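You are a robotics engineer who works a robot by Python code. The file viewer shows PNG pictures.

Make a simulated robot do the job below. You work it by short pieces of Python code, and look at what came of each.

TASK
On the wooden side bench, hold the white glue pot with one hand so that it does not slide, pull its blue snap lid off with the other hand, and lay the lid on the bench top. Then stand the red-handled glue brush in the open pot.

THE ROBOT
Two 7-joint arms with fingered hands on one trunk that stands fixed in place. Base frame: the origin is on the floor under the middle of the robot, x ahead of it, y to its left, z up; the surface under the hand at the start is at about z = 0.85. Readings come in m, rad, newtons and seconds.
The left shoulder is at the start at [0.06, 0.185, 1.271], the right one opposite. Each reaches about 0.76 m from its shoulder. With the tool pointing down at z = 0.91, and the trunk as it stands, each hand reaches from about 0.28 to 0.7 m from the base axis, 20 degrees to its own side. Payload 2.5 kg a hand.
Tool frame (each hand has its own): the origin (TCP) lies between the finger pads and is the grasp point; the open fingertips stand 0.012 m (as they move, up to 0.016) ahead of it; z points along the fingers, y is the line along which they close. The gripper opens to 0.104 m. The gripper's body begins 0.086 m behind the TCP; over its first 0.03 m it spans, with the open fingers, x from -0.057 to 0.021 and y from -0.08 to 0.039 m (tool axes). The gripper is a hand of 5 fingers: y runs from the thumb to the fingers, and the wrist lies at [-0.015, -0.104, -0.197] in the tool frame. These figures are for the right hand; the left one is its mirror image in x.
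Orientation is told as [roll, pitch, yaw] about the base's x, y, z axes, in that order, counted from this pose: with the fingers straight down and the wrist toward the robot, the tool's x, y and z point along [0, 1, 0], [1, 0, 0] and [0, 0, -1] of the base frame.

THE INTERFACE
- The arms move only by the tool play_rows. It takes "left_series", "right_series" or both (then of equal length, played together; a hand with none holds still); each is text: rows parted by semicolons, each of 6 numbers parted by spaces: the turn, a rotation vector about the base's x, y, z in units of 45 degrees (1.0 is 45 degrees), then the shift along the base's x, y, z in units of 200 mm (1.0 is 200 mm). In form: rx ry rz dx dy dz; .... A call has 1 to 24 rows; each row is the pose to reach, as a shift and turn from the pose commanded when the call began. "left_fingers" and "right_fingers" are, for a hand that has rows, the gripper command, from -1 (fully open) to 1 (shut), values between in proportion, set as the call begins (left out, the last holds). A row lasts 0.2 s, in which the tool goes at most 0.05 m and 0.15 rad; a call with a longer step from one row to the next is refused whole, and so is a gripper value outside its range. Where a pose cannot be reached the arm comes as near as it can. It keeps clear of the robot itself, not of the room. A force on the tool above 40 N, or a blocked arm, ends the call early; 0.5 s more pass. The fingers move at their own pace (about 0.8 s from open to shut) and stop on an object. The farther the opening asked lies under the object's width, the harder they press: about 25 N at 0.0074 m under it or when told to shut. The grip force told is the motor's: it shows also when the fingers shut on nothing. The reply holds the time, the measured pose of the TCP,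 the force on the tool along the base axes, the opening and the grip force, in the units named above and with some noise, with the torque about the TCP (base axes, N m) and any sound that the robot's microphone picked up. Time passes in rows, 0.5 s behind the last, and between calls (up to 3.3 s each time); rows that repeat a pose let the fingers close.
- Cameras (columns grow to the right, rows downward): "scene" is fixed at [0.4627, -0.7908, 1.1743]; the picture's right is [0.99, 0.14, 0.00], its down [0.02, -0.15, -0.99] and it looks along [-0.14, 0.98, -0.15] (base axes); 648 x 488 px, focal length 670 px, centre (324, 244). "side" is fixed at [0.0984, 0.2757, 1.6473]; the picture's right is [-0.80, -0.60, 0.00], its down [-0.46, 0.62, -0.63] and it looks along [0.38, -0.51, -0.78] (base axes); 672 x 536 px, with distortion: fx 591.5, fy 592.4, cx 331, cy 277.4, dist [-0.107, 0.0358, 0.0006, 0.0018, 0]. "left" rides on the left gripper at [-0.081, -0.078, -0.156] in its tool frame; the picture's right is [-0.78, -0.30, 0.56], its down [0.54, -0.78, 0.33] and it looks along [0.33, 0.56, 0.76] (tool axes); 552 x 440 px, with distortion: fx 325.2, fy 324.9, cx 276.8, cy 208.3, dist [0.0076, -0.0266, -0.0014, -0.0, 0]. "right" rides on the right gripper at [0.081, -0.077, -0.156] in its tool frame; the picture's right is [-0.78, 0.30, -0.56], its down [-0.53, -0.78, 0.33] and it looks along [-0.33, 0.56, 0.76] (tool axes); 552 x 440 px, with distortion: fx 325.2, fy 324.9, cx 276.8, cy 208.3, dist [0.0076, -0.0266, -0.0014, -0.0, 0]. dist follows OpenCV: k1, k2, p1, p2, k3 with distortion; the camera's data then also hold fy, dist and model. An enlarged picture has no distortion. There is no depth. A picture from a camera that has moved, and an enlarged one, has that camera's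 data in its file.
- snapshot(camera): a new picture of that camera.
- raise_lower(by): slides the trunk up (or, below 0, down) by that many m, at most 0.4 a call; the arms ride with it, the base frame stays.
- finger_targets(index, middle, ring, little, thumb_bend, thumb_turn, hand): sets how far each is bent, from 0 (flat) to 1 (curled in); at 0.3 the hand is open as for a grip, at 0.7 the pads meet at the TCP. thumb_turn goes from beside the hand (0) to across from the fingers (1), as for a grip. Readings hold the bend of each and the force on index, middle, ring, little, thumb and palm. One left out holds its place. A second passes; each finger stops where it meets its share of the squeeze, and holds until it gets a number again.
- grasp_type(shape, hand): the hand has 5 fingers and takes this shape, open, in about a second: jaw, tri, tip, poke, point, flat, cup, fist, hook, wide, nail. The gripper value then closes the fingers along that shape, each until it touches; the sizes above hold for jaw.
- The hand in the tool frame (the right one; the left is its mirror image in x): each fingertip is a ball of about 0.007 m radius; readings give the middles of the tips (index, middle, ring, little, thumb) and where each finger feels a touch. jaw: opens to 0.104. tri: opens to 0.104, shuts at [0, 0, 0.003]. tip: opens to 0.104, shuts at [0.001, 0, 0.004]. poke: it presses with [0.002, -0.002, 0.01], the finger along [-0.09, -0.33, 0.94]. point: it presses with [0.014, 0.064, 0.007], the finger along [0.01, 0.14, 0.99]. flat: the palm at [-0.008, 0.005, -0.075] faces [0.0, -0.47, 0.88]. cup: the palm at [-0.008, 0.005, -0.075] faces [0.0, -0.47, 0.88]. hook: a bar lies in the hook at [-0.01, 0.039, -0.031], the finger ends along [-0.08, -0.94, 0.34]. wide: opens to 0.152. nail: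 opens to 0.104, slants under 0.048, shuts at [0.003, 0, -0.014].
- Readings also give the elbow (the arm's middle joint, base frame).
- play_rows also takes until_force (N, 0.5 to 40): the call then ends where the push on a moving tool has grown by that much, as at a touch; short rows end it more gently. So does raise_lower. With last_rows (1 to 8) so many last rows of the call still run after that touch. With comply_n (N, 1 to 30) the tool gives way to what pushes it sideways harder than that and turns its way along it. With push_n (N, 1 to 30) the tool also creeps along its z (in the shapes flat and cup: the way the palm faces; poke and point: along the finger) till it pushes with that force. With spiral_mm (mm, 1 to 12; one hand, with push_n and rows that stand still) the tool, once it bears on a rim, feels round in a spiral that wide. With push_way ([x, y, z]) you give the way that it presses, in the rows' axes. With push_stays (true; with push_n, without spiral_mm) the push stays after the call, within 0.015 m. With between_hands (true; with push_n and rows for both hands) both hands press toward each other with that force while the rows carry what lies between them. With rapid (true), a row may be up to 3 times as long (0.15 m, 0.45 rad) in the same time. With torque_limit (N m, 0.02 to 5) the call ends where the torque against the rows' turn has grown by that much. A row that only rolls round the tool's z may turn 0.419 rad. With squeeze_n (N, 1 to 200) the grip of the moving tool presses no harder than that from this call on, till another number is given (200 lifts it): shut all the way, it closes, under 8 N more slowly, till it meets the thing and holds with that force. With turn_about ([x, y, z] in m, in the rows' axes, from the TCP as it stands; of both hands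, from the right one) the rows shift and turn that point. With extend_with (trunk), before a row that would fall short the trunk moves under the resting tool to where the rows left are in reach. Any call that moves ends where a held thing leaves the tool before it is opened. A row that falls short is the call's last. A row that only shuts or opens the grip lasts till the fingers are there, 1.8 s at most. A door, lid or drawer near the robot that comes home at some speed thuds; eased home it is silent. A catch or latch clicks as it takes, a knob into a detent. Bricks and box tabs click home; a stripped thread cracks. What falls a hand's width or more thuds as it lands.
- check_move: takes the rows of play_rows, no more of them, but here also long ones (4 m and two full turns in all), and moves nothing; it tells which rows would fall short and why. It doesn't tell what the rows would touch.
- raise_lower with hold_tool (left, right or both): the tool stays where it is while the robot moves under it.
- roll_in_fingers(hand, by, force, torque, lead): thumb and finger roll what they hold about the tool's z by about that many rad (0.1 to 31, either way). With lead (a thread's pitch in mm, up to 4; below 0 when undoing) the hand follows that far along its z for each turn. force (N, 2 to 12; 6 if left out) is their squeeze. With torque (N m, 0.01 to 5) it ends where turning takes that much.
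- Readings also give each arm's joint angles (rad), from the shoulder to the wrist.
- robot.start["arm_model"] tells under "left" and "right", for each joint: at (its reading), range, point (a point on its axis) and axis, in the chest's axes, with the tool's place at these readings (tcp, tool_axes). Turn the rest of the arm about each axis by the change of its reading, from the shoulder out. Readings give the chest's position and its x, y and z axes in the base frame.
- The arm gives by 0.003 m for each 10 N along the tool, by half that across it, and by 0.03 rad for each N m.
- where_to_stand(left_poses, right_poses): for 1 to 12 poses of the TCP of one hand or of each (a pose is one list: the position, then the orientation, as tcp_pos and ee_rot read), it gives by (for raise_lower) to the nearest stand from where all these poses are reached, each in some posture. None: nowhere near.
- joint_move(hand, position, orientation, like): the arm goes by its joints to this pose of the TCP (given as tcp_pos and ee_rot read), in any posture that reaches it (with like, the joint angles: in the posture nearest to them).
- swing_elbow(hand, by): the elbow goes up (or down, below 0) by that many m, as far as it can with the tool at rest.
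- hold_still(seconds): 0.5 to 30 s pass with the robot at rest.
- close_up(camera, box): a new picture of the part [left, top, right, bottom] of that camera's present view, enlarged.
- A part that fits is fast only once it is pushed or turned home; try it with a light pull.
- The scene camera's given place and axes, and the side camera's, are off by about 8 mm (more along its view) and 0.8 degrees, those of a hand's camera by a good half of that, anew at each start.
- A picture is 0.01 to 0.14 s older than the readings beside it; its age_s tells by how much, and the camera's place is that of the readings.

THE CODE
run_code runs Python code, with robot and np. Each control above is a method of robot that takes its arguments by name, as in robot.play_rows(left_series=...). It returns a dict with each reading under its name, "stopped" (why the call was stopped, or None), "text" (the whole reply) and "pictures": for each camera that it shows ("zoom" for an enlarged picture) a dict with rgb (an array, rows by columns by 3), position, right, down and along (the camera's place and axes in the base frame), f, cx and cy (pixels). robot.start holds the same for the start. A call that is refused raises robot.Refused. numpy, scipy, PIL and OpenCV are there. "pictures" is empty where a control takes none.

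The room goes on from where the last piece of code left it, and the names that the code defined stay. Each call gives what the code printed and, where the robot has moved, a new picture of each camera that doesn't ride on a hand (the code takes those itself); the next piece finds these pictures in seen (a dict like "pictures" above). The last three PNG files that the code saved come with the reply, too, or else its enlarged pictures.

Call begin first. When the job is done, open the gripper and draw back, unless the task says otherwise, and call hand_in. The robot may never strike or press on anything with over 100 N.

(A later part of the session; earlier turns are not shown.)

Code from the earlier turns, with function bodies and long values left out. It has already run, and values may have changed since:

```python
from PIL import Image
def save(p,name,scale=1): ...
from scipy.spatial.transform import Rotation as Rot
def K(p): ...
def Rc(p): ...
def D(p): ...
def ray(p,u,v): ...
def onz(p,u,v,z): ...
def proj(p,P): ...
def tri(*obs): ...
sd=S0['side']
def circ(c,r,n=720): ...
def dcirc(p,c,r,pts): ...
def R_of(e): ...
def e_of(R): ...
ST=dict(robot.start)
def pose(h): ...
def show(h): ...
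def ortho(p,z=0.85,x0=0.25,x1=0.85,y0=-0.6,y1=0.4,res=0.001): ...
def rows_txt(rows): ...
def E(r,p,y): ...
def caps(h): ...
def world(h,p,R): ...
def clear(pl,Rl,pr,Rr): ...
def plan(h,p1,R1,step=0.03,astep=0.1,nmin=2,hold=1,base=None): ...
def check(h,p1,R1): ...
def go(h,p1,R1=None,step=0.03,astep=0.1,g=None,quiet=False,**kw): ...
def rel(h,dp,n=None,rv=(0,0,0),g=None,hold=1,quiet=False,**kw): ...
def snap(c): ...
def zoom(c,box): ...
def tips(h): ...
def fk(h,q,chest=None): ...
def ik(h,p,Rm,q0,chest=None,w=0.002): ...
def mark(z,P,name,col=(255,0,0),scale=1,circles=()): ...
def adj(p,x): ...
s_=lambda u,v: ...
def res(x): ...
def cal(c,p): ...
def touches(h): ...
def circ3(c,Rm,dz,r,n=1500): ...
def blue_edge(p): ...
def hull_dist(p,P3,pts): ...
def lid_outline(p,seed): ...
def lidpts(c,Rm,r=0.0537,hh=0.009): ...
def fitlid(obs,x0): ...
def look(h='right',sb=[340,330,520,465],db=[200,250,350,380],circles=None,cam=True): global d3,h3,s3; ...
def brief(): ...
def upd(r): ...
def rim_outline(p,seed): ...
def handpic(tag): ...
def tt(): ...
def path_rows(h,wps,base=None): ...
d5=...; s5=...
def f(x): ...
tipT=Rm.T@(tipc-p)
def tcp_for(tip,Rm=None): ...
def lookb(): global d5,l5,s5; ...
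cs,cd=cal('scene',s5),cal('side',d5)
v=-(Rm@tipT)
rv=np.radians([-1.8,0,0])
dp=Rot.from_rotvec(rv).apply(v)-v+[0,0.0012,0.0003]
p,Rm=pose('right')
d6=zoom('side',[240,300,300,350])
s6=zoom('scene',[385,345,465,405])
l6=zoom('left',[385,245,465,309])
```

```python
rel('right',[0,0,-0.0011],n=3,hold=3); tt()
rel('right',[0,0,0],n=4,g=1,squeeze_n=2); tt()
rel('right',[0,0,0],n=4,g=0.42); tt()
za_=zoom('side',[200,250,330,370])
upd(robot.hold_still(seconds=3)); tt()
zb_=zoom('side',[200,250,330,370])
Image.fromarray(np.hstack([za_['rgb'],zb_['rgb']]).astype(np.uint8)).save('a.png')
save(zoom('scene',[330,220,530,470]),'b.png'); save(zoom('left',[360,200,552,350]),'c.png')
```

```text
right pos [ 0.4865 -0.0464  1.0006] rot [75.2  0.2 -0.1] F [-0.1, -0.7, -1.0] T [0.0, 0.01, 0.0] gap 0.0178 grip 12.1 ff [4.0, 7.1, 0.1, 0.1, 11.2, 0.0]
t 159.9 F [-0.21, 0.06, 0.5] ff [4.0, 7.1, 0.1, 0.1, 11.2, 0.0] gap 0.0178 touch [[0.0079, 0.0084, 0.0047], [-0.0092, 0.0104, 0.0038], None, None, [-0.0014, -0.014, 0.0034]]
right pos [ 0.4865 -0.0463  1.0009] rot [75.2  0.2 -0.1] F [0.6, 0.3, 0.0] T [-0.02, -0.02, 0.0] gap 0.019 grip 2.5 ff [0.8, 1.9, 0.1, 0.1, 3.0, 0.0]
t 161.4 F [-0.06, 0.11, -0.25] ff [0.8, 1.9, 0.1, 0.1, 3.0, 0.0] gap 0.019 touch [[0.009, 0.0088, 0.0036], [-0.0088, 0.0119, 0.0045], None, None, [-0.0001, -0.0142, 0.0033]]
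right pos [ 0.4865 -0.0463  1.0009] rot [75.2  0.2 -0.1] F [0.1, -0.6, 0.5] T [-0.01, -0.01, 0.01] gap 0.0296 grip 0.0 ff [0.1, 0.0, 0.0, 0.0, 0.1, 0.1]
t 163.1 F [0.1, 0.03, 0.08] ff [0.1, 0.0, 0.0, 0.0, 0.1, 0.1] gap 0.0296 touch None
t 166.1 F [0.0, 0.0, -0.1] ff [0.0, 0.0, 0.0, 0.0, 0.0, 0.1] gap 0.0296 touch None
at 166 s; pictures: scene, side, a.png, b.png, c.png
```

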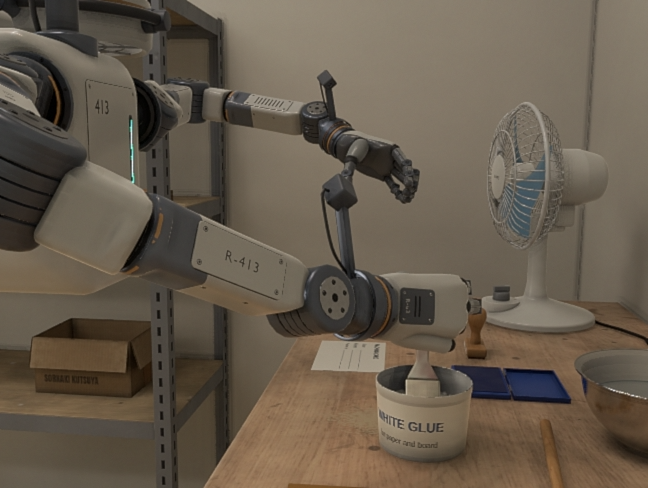

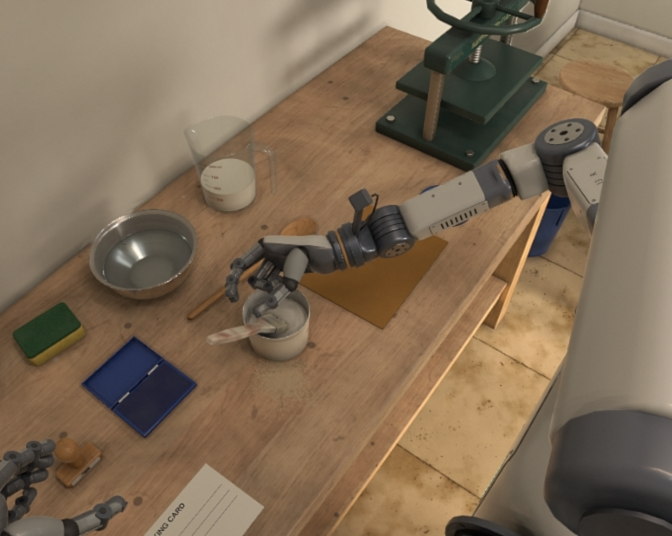

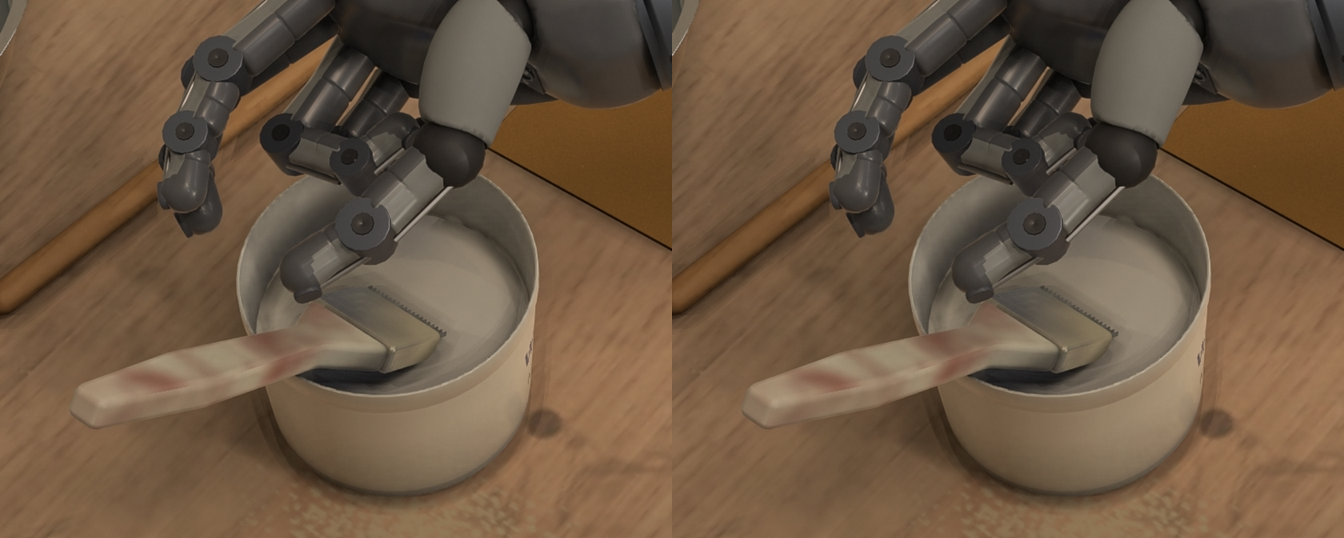

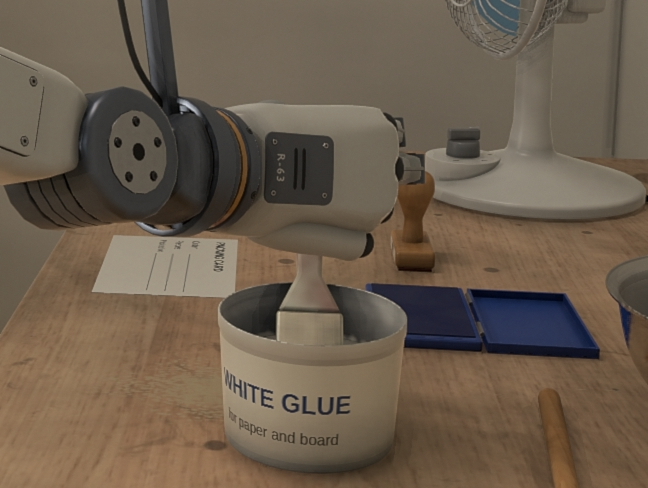

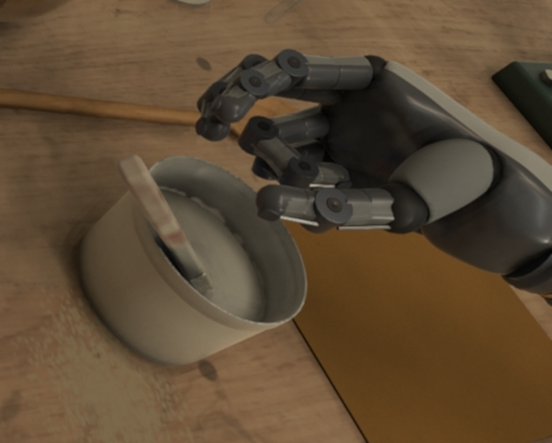

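```python
rel('right',[0,-0.01,0.05],n=5,g=0.0,squeeze_n=200)
rel('right',[0,-0.05,0.04],n=4)
d7=zoom('side',[195,270,325,380]); s7=zoom('scene',[350,300,510,470]); l7=zoom('left',[360,200,552,350]); r7=snap('right')
save(d7,'a.png'); save(s7,'b.png'); save(l7,'c.png')
```

```text
right pos [ 0.4861 -0.0562  1.0506] rot [75.1  0.3 -0.1] F [0.5, -0.1, 1.1] T [0.03, -0.01, -0.02] gap 0.051 grip 0.0 ff [0.1, 0.1, 0.0, 0.1, 0.1, 0.1]
right pos [ 0.4843 -0.1073  1.0892] rot [75.1  0.3 -0.2] F [0.1, -0.1, -0.5] T [0.03, 0.04, 0.0] gap 0.051 grip 0.1 ff [0.0, 0.1, 0.0, 0.0, 0.0, 0.0]
at 169 s; pictures: scene, side, a.png, b.png, c.png
```

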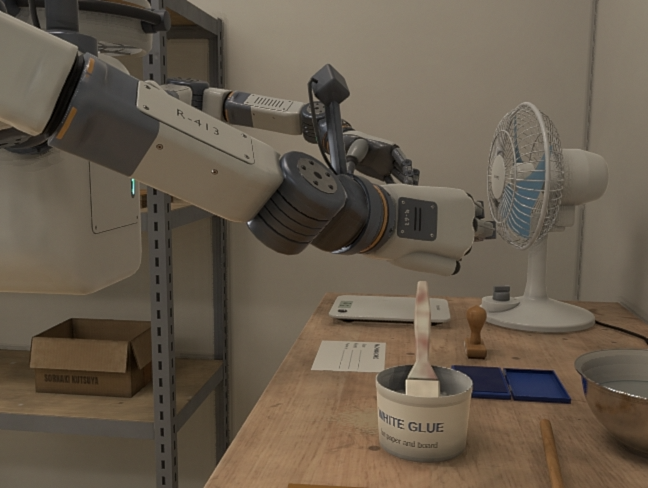

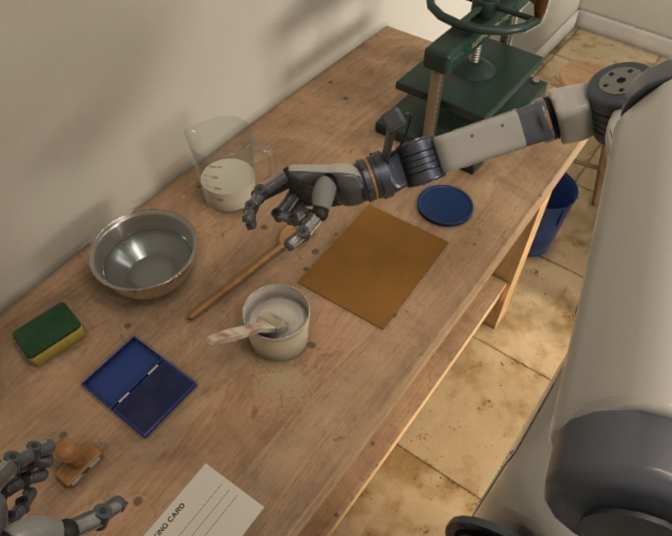

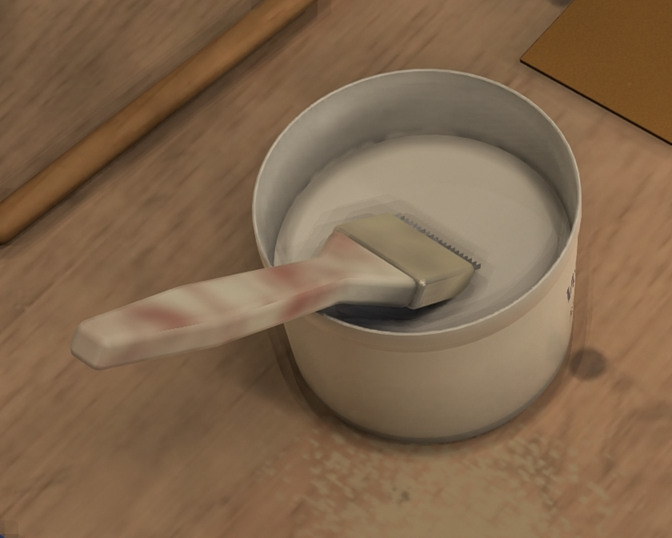

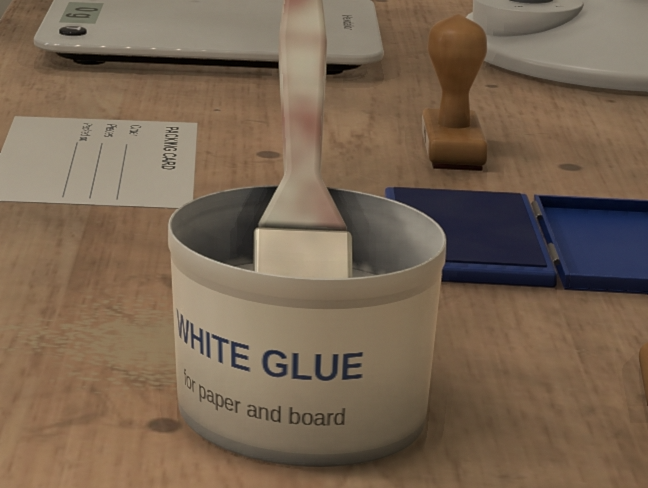

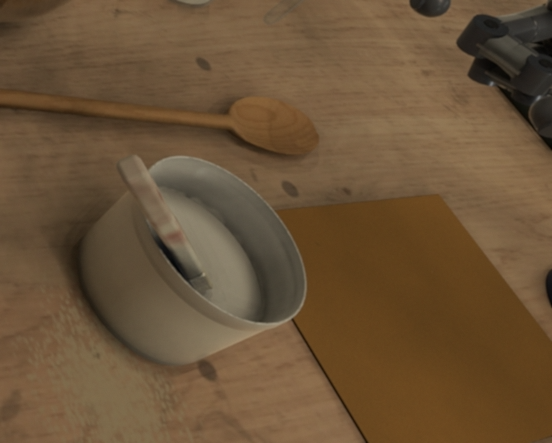

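```python
s8=zoom('scene',[370,270,480,410]); save(s8,'a.png')
cs,cd=cal('scene',s7),cal('side',d7)
fa,e=tri((cs,255,229),(cd,424,281)); print(fa,e)
fb_,e=tri((cs,350,231),(cd,335,227)); print(fb_,e)
tl,e=tri((cal('scene',seen['scene']),422,283),(cd,86,346),(cal('left',l7),128,166)); print(tl,e)
ft=(fa+fb_)/2
a=tl-ft; a/=np.linalg.norm(a); n=np.array([0,-a[2],a[1]]); fc=ft-0.006*n; a=tl-fc; L=np.linalg.norm(a); a/=L
print('L',L,'lean',np.degrees(np.arccos(a[2])),'tip',fc-a*0.077,'ferrule',fc)
```

```text
[ 0.4655 -0.0787  0.9153] [0.0005, 0.0005]
[ 0.5011 -0.0775  0.9157] [0.0001, 0.0001]
[0.4833 0.0329 1.0009] [0.0017, 0.0007, 0.002]
L 0.14014844255700662 lean 49.957708352379605 tip [ 0.4833 -0.1334  0.8612] ferrule [ 0.4833 -0.0744  0.9108]
at 169 s; pictures: a.png
```

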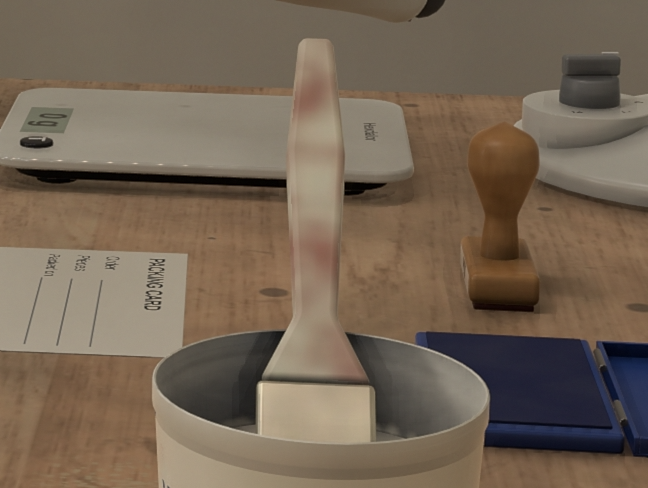

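```python
tip0=fc-a*0.077; RH=E(40,0,0)
pg=tip0+a*0.148-RH@np.array([0,-0.001,0.004]); print(pg)
check('right',pg,RH)
go('right',pg-RH[:,2]*0.06,RH,step=0.02,g=0.15)
go('right',pg-RH[:,2]*0.02,RH,step=0.008)
go('right',pg,RH,step=0.005); print(tips('right'))
s5=zoom('scene',[330,260,530,440]); d5=zoom('side',[190,270,330,390]); h5=snap('right'); l5=zoom('left',[340,200,532,350])
mark(cal('side',d5),tips('right'),'a.png'); mark(cal('right',h5),tips('right'),'b.png',scale=1.5); mark(cal('left',l5),tips('right'),'c.png')
```

```text
[ 0.4843 -0.0226  0.9595]
every row is in reach
right fingertips at the last pose, as now bent (base frame): [[0.52, -0.013, 0.962], [0.52, -0.025, 0.951], [0.48, -0.076, 0.987], [0.479, -0.089, 0.984], [0.453, -0.02, 0.957]]
right pos [ 0.4866 -0.0602  1.0069] rot [39.8  0.2 -0.1] F [0.1, 0.4, -0.3] T [-0.01, -0.01, 0.02] gap 0.0423 grip 0.1 ff [0.0, 0.0, 0.0, 0.0, 0.1, 0.0]
right pos [ 0.4843 -0.0364  0.9736] rot [39.8  0.2  0. ] F [0.1, 1.3, -0.3] T [-0.02, -0.03, -0.01] gap 0.0423 grip 0.0 ff [0.0, 0.0, 0.0, 0.0, 0.0, 0.1]
right pos [ 0.4841 -0.0209  0.9582] rot [40.2  0.   0.3] F [0.5, 0.1, 0.0] T [0.01, 0.05, -0.01] gap 0.0423 grip 0.0 ff [0.0, 0.0, 0.0, 0.1, 0.0, 0.0]
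[[ 0.5135 -0.0124  0.9599]
 [ 0.5134 -0.0242  0.9503]
 [ 0.4766 -0.0761  0.9832]
 [ 0.4761 -0.0883  0.9822]
 [ 0.4544 -0.0188  0.9557]]
at 174 s; pictures: scene, side, a.png, b.png, c.png
```

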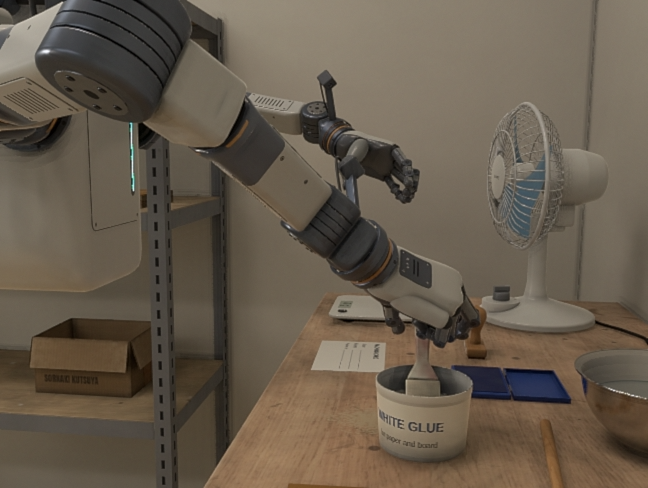

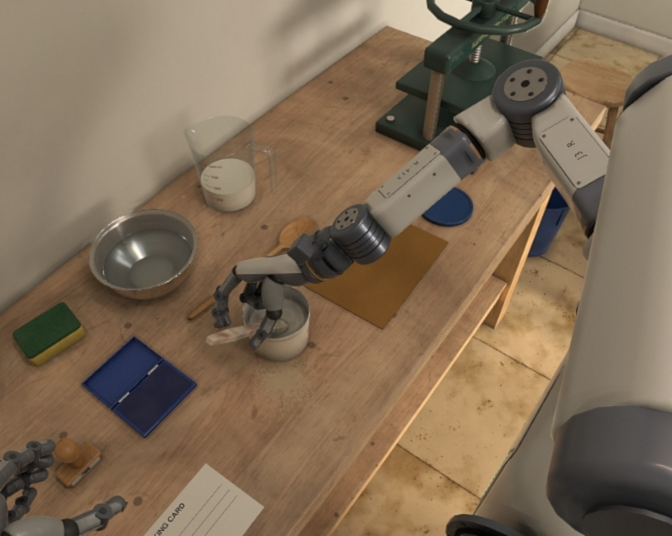

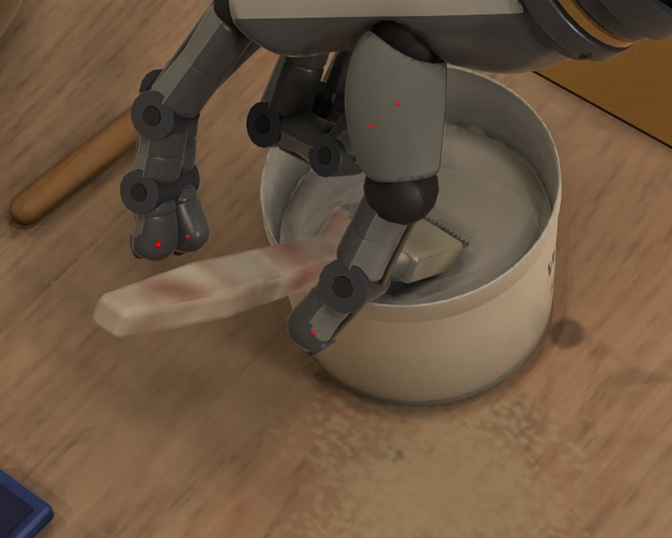

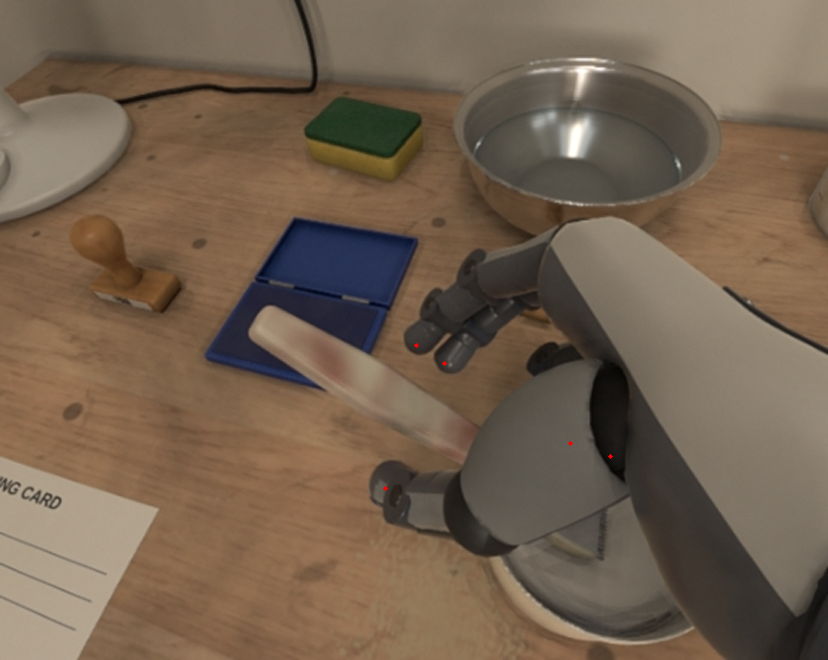

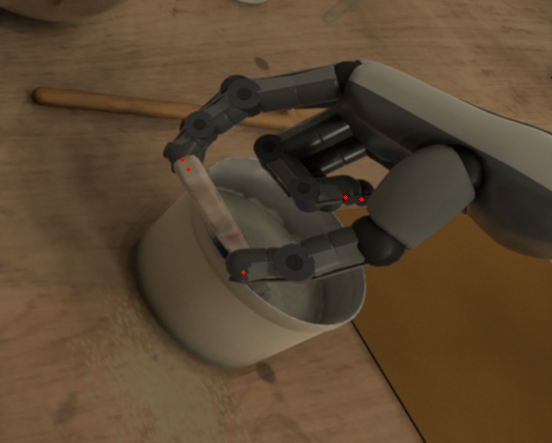

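```python
rel('right',[0,0,0],n=7,g=1,squeeze_n=6); tt()
rel('right',[0,0,0],n=3,g=1,squeeze_n=11); tt()
p,Rm=pose('right'); tipT=Rm.T@(tip0-p); tailT=Rm.T@(tl-p); print(tipT,tailT)
ok=min(ST['right_finger forces'][0],ST['right_finger forces'][1],ST['right_finger forces'][4])>2
if ok:
    T=lambda y,z,ph:(np.array([0.4838,y,z])-E(ph,0,0)@tipT,E(ph,0,0))
    wps=[(*T(-0.130,0.8645,42),2),(*T(-0.126,0.863,55),4),(*T(-0.105,0.862,70),5),(*T(-0.075,0.861,83),6)]
    rows=path_rows('right',wps); t=robot.check_move(right_series=rows_txt(rows))['text']; print(t)
    if 'every row' in t:
        upd(robot.play_rows(right_series=rows_txt(rows+[rows[-1]]*2))); show('right'); tt()
        p,Rm=pose('right'); print('tip',p+Rm@tipT)
        lookb()
```

```text
right pos [ 0.484  -0.0209  0.958 ] rot [40.2  0.   0.3] F [-0.1, -0.2, -0.6] T [0.05, 0.03, -0.02] gap 0.0192 grip 5.6 ff [3.0, 2.9, 0.1, 0.0, 5.7, 0.0]
t 176.4 F [0.13, 0.19, 0.26] ff [3.0, 2.9, 0.1, 0.0, 5.7, 0.0] gap 0.0192 touch [[0.0079, 0.0087, 0.0045], [-0.0099, 0.0111, 0.0039], None, None, [-0.0003, -0.0141, 0.0035]]
right pos [ 0.484  -0.0209  0.958 ] rot [40.2  0.1  0.3] F [-0.1, -0.2, -0.2] T [-0.03, 0.0, 0.0] gap 0.0192 grip 10.9 ff [5.7, 5.0, 0.0, 0.0, 10.7, 0.0]
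t 177.3 F [-0.06, 0.04, 0.0] ff [5.7, 5.0, 0.0, 0.0, 10.7, 0.0] gap 0.0192 touch [[0.0078, 0.0092, 0.0042], [-0.0085, 0.011, 0.004], None, None, [0.0, -0.0138, 0.0028]]
[-0.1484 -0.0012  0.0014] [ 0.0688 -0.0005  0.0019]
every row is in reach
right fingertips at the last pose, as now bent (base frame): [[0.499, -0.054, 1.019], [0.501, -0.056, 1.002], [0.481, -0.126, 0.993], [0.479, -0.134, 0.982], [0.466, -0.056, 1.01]]
right pos [ 0.4855 -0.0593  1.0099] rot [83.3 -0.2 -0.1] F [0.5, -0.6, -0.1] T [-0.02, 0.0, -0.01] gap 0.0192 grip 10.9 ff [5.7, 5.0, 0.0, 0.1, 10.8, 0.0]
t 181.2 F [0.38, -0.14, -0.14] ff [5.7, 5.0, 0.0, 0.1, 10.8, 0.0] gap 0.0192 touch [[0.009, 0.0087, 0.0042], [-0.0092, 0.0109, 0.0038], None, None, [-0.0003, -0.0141, 0.003]]
tip [ 0.4849 -0.0753  0.8624]
at 181 s; pictures: scene, side, a.png, b.png, c.png
```

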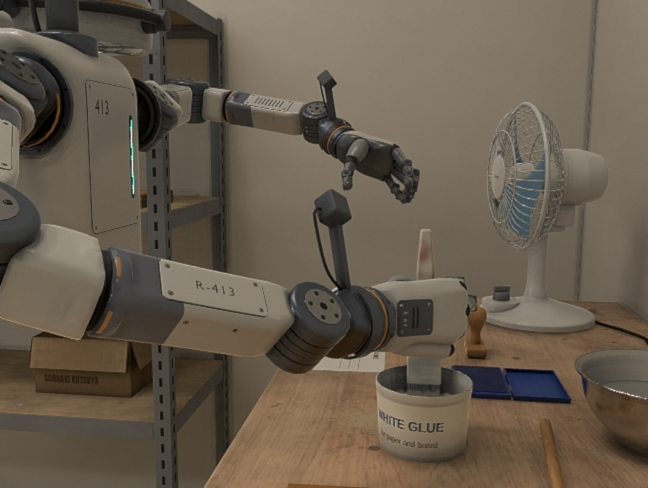

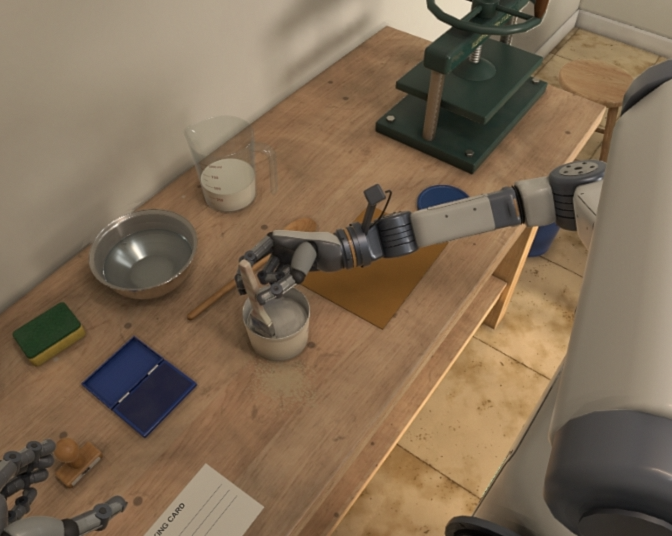

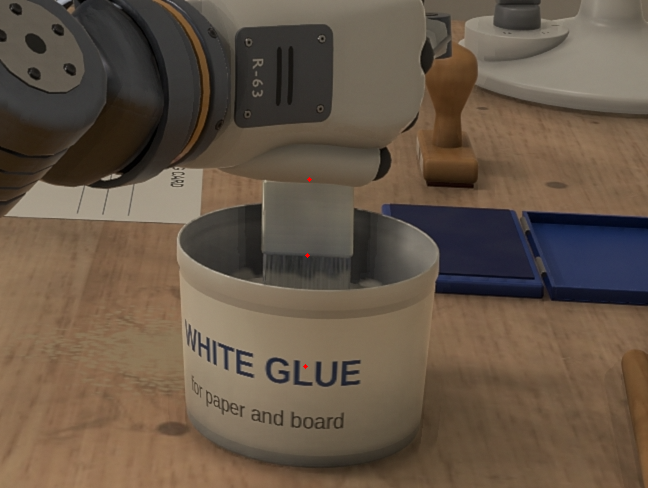

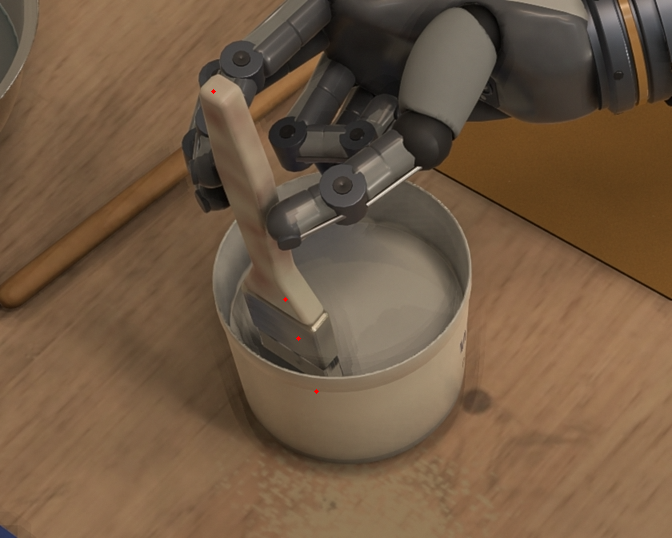

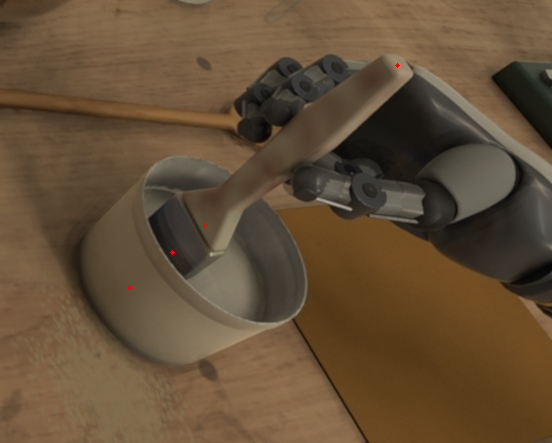

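```python
def tipnow():
    p,Rm=pose('right'); t=p+Rm@tipT; ax=Rm@(tailT-tipT); th=np.arctan2(ax[1],ax[2])
    print('tip',t,'lean',np.degrees(th).round(2),'side',np.degrees(np.arctan2(ax[0],ax[2])).round(2),'gap',round(-0.0518-(t[1]+(0.9231-t[2])*np.tan(th)+0.0062),4)); return t
go('right',*T(-0.0675,0.860,84),step=0.003); t=tipnow()
rel('right',[0.4838-t[0],-0.0662-t[1],0],n=3,hold=2); t=tipnow(); tt()
d6=zoom('side',[240,300,300,350]); s6=zoom('scene',[385,345,465,405]); l6=zoom('left',[385,245,465,309])
save(d6,'a.png'); save(s6,'b.png'); save(l6,'c.png')
```

```text
right pos [ 0.4849 -0.0521  1.0084] rot [83.7 -0.1 -0.1] F [0.1, 0.2, -0.5] T [0.05, 0.01, 0.05] gap 0.0192 grip 11.3 ff [5.6, 5.1, 0.0, 0.1, 10.6, 0.1]
tip [ 0.484  -0.0671  0.8608] lean 6.47 side 0.07 gap 0.002
right pos [ 0.4836 -0.0515  1.0083] rot [83.5 -0.1 -0.1] F [-0.9, -0.6, -0.4] T [0.0, -0.03, 0.02] gap 0.0191 grip 10.9 ff [5.5, 5.0, 0.1, 0.0, 10.6, 0.0]
tip [ 0.4827 -0.0668  0.8607] lean 6.58 side 0.07 gap 0.0016
t 183.4 F [-0.07, 0.12, -0.32] ff [5.5, 5.0, 0.1, 0.0, 10.6, 0.0] gap 0.0191 touch [[0.0079, 0.0084, 0.0047], [-0.0091, 0.0102, 0.0034], None, None, [0.0001, -0.0142, 0.0029]]
at 183 s; pictures: scene, side, a.png, b.png, c.png
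```

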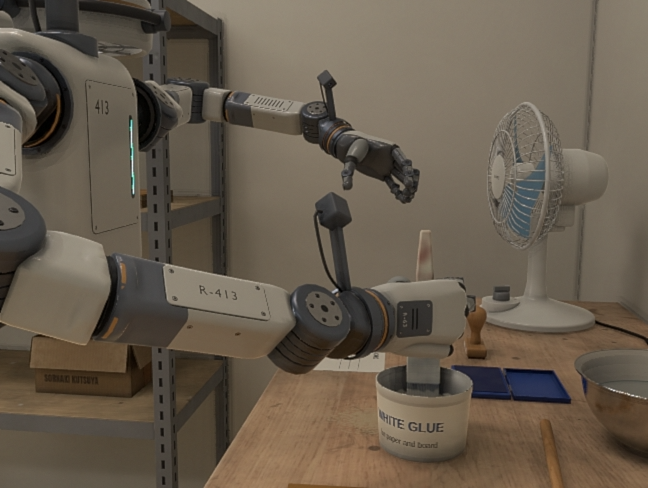

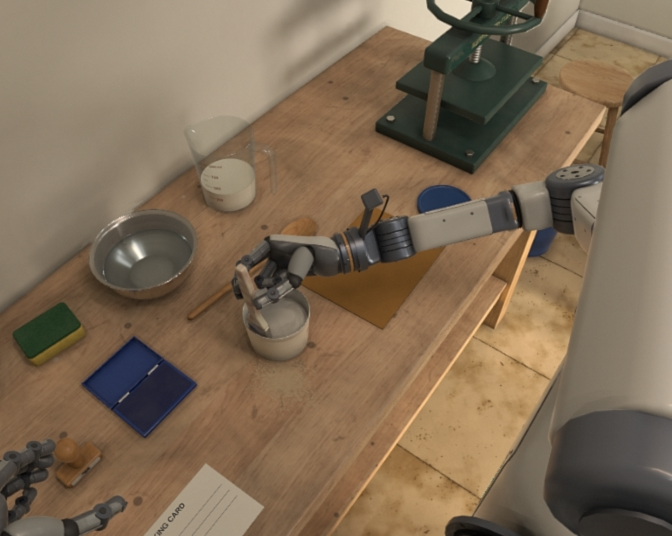

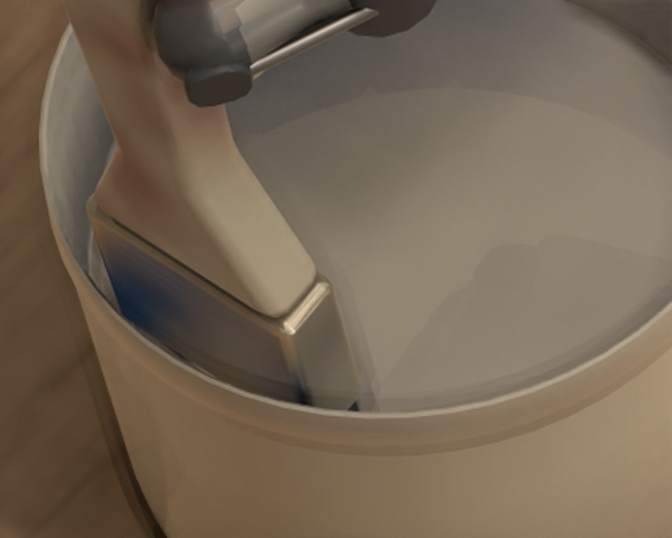

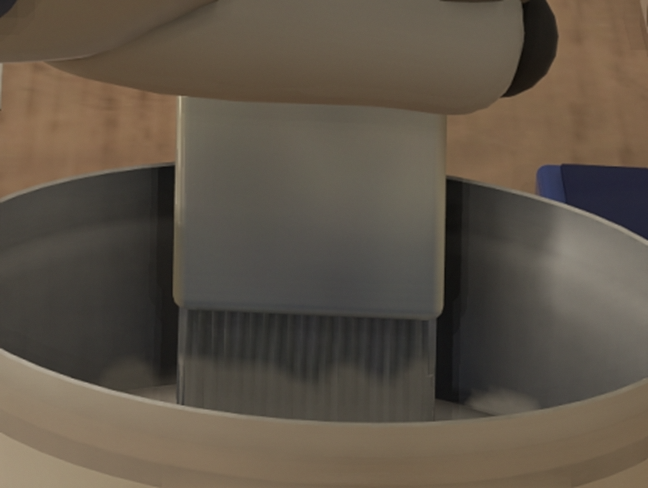

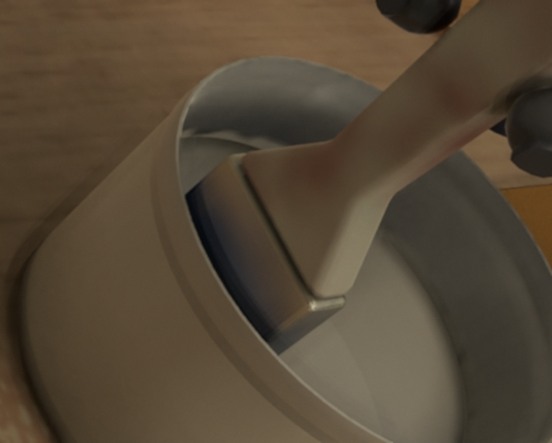

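```python
rel('right',[0.001,0.0002,-0.002],n=3,rv=np.radians([0.4,0,0]),hold=3,quiet=True); t=tipnow(); print(ST['right_mean force'])
for i in range(7):
    if ST['right_mean force'][2]>0.3: break
    rel('right',[0,0,-0.0008],n=2,hold=4,quiet=True); t=tipnow(); print(ST['right_mean force'])
tt()
d6=zoom('side',[240,300,300,350]); s6=zoom('scene',[385,345,465,405]); l6=zoom('left',[385,245,465,309])
save(d6,'a.png'); save(s6,'b.png'); save(l6,'c.png')
```

```text
tip [ 0.4851 -0.0653  0.8593] lean 6.13 side 0.06 gap 0.0004
[0.16, -0.25, -0.65]
tip [ 0.4854 -0.066   0.8573] lean 6.13 side 0.06 gap 0.0009
[0.07, 0.06, -0.08]
tip [ 0.4855 -0.0661  0.8568] lean 6.13 side 0.06 gap 0.001
[-0.12, -0.15, -0.27]
tip [ 0.4849 -0.0661  0.8555] lean 5.95 side 0.0 gap 0.0011
[-0.16, 0.11, 0.49]
t 188.6 F [-0.16, 0.11, 0.49] ff [5.7, 5.5, 0.0, 0.0, 11.1, 0.1] gap 0.0182 touch [[0.0074, 0.0087, 0.0035], [-0.0092, 0.0106, 0.0029], None, None, [0.0002, -0.0138, 0.0022]]
at 189 s; pictures: scene, side, a.png, b.png, c.png
```

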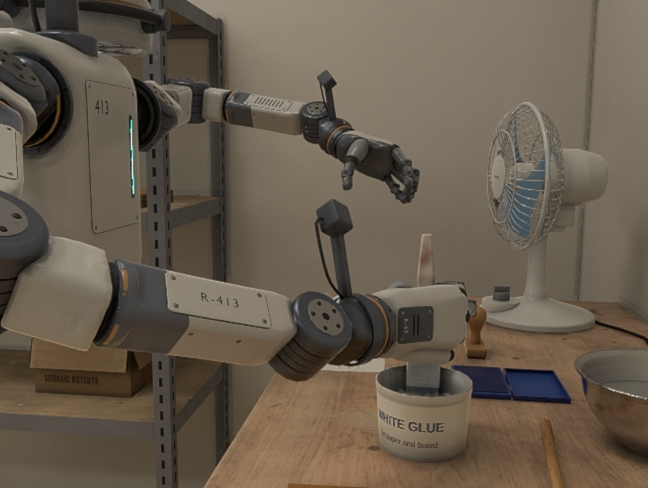

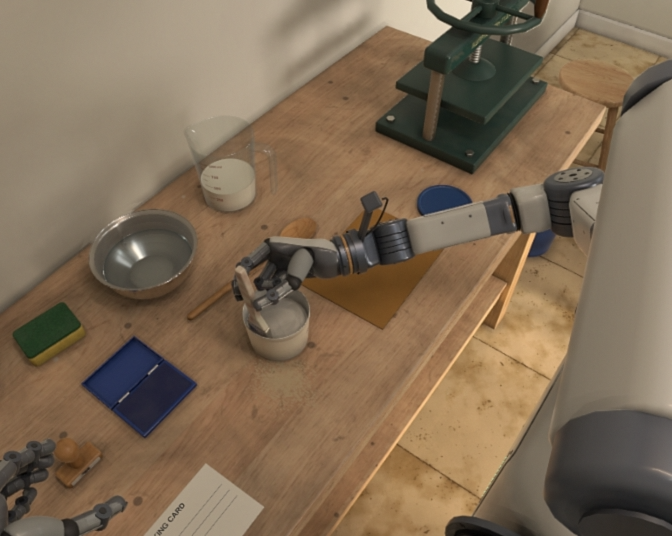

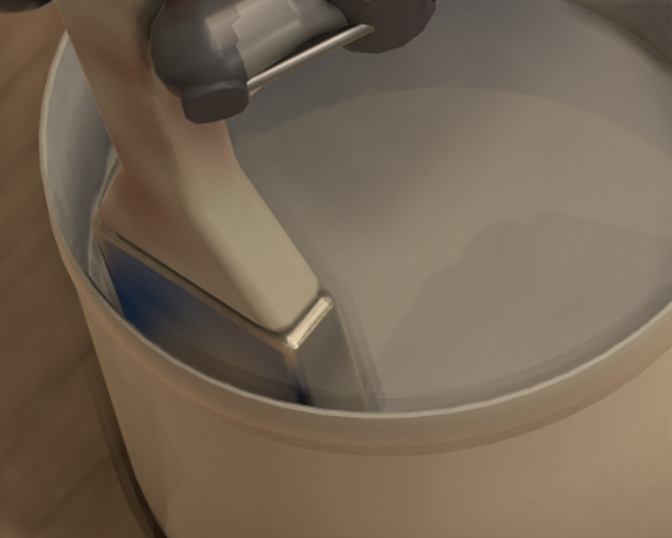

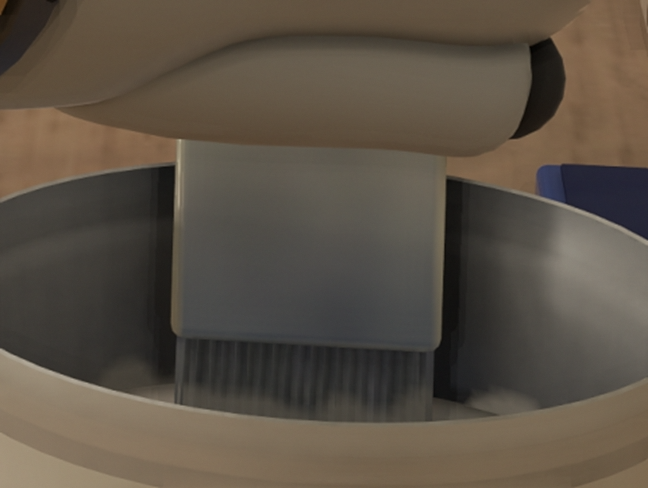

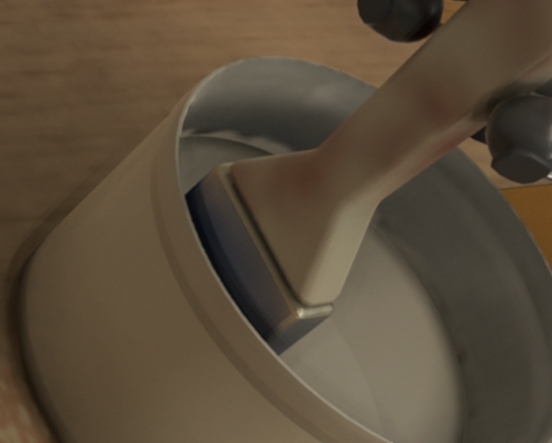

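```python
rel('right',[0,0,0],n=4,g=1,squeeze_n=4,quiet=True); tt()
rel('right',[0,0,0],n=5,g=1,squeeze_n=1,quiet=True); tt()
z0=zoom('side',[200,250,330,370])
rel('right',[0,0,0],n=4,g=0.35,quiet=True); tt()
za_=zoom('side',[200,250,330,370])
upd(robot.hold_still(seconds=10)); tt()
zb_=zoom('side',[200,250,330,370])
Image.fromarray(np.hstack([z0['rgb'],za_['rgb'],zb_['rgb']]).astype(np.uint8)).save('a.png')
save(zoom('left',[360,200,552,350]),'c.png')
```

```text
t 190.1 F [-0.38, -0.13, 0.96] ff [2.7, 2.1, 0.1, 0.0, 4.7, 0.0] gap 0.0203 touch [[0.0084, 0.0095, 0.0042], [-0.0093, 0.0103, 0.0039], None, None, [-0.0005, -0.0141, 0.0031]]
t 191.5 F [-0.01, -0.07, 0.75] ff [1.1, 0.9, 0.0, 0.0, 2.2, 0.1] gap 0.0176 touch [[0.0087, 0.009, 0.0037], [-0.0086, 0.0095, 0.0045], None, None, [0.0, -0.0151, 0.003]]
t 193.5 F [0.02, -0.17, -0.15] ff [0.0, 0.0, 0.0, 0.1, 0.0, 0.0] gap 0.0356 touch None
t 203.5 F [-0.05, 0.01, 0.06] ff [0.0, 0.0, 0.1, 0.0, 0.1, 0.1] gap 0.0356 touch None
at 204 s; pictures: scene, side, c.png
```

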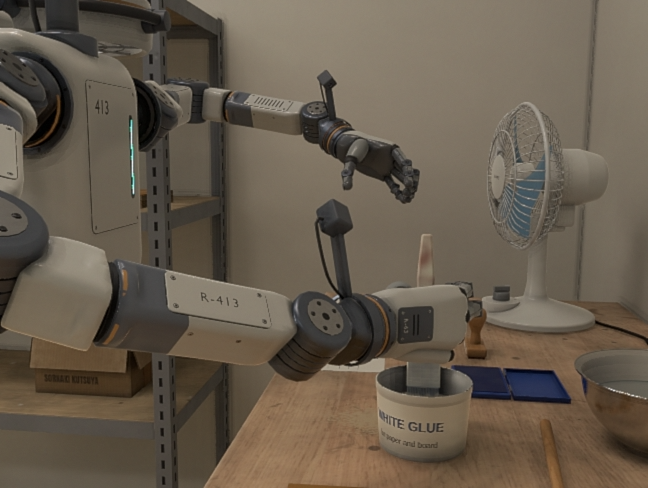

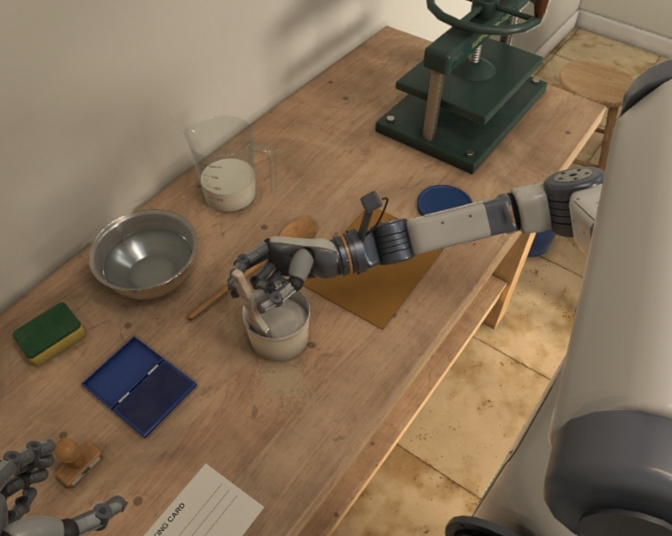

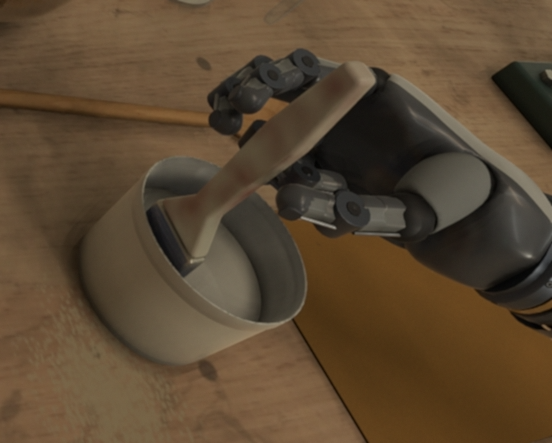

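```python
Image.fromarray(np.hstack([z['rgb'][:,100:450] for z in(z0,za_,zb_)]).astype(np.uint8)).save('a.png')
p,Rm=pose('right')
rel('right',-Rm[:,2]*0.04+[0,0,0.006],n=6,squeeze_n=200)
rel('right',[0,-0.06,0.04],n=5,g=-0.5)
zs=[]
for i in range(3):
    zs.append(zoom('side',[210,250,320,370])); print(ST['time_s'])
    if i<2: upd(robot.hold_still(seconds=15))
Image.fromarray(np.hstack([z['rgb'][:,100:500] for z in zs]).astype(np.uint8)).save('b.png')
```

```text
right pos [ 0.4855 -0.091   1.013 ] rot [84.1 -0.1 -0.1] F [-0.4, -1.1, 0.3] T [-0.04, 0.02, 0.04] gap 0.0356 grip 0.1 ff [0.0, 0.0, 0.0, 0.1, 0.0, 0.0]
right pos [ 0.4851 -0.1523  1.0543] rot [84.1 -0.1 -0.1] F [-1.2, 0.2, -0.7] T [-0.03, 0.04, -0.03] gap 0.076 grip 0.0 ff [0.0, 0.1, 0.1, 0.0, 0.0, 0.1]
206.4
221.4
236.4
at 236 s; pictures: scene, side, a.png, b.png
```

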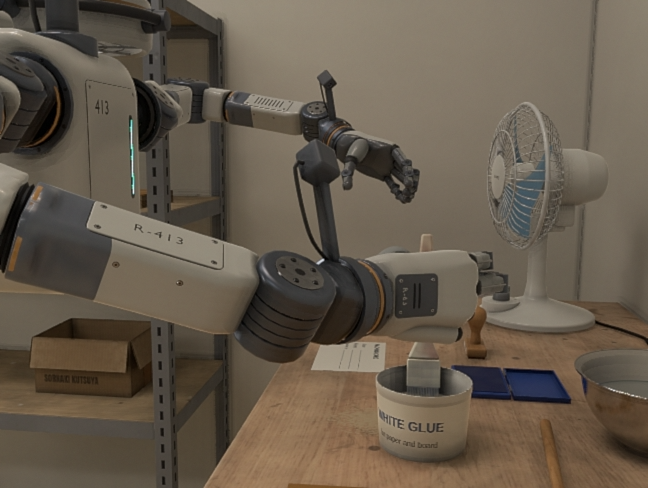

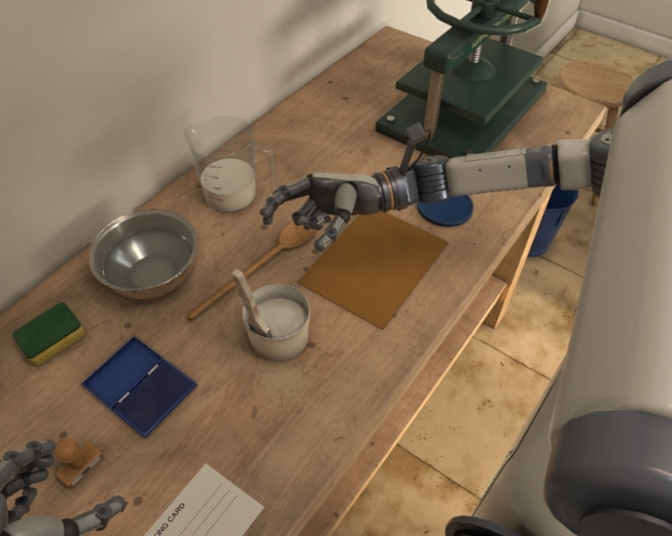

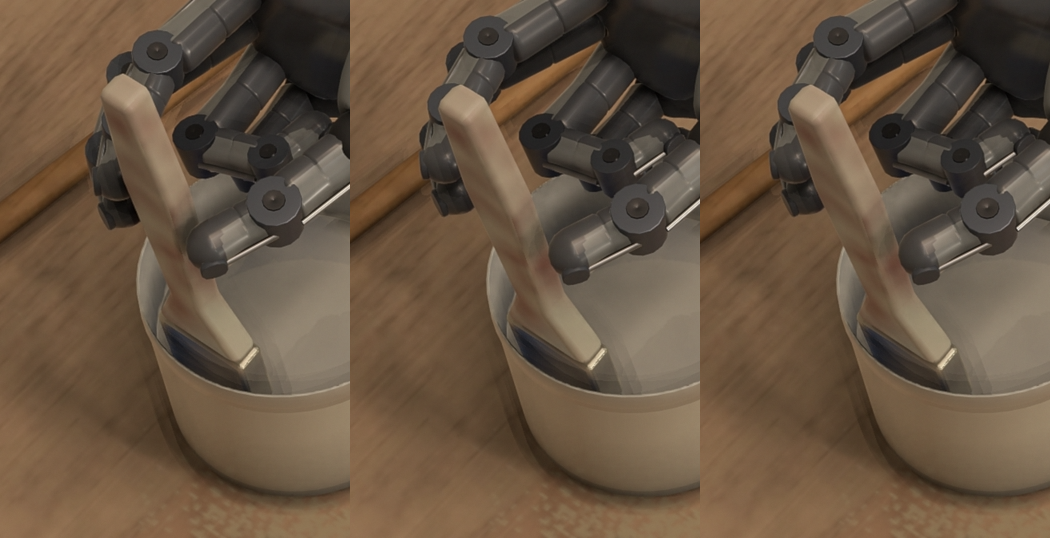

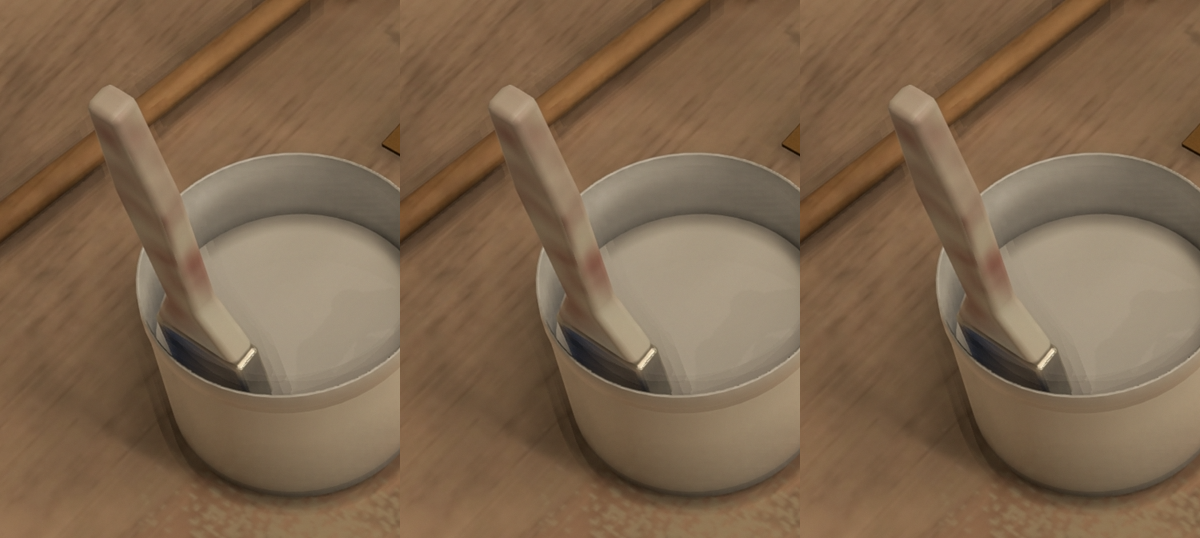

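```python
t=check('right',[0.40,-0.30,1.17],E(55,0,0))
if 'every row' in t: go('right',[0.40,-0.30,1.17],E(55,0,0),step=0.025,g=-1)
rel('left',[0,0,0.03],n=3,g=-1)
upd(robot.hold_still(seconds=5))
sF=snap('scene'); dF=snap('side')
Image.fromarray(np.hstack([sd['rgb'],dF['rgb']]).astype(np.uint8)).save('a.png')
sZ=zoom('scene',[280,220,560,488]); dZ=zoom('side',[200,170,490,400]); save(sZ,'b.png'); save(dZ,'c.png')
zl=zoom('side',[210,250,320,370])
print('tail',tri((cal('scene',sF),426,234.5),(cal('side',zl),212,100)))
print('lid',onz(cal('side',dF),445,204,0.859))
```

```text
right hand would fall short: row 3, 4, 5 (row 3: joint 7 at its end (1 is at the shoulder); short by 0.025 m and 0.052 rad; another posture of the arm reaches the last pose; with extend_with the robot looks for a place from which the rows are in reach)
right fingertips at the last pose, as now bent (base frame): [[0.447, -0.292, 1.174], [0.446, -0.302, 1.16], [0.394, -0.359, 1.18], [0.392, -0.371, 1.175], [0.354, -0.297, 1.168]]
left pos [0.411  0.2599 1.1404] rot [-55.    0.2   5.2] F [-0.4, 0.5, -0.1] T [0.04, 0.02, 0.04] gap 0.0969 grip 0.0 ff [0.0, 0.0, 0.1, 0.0, 0.0, 0.0]
tail (array([ 0.4845, -0.0381,  1.0713]), [0.0007, 0.0007])
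lid [ 0.4196 -0.5163  0.859 ]
at 244 s; pictures: scene, side, a.png, b.png, c.png
```

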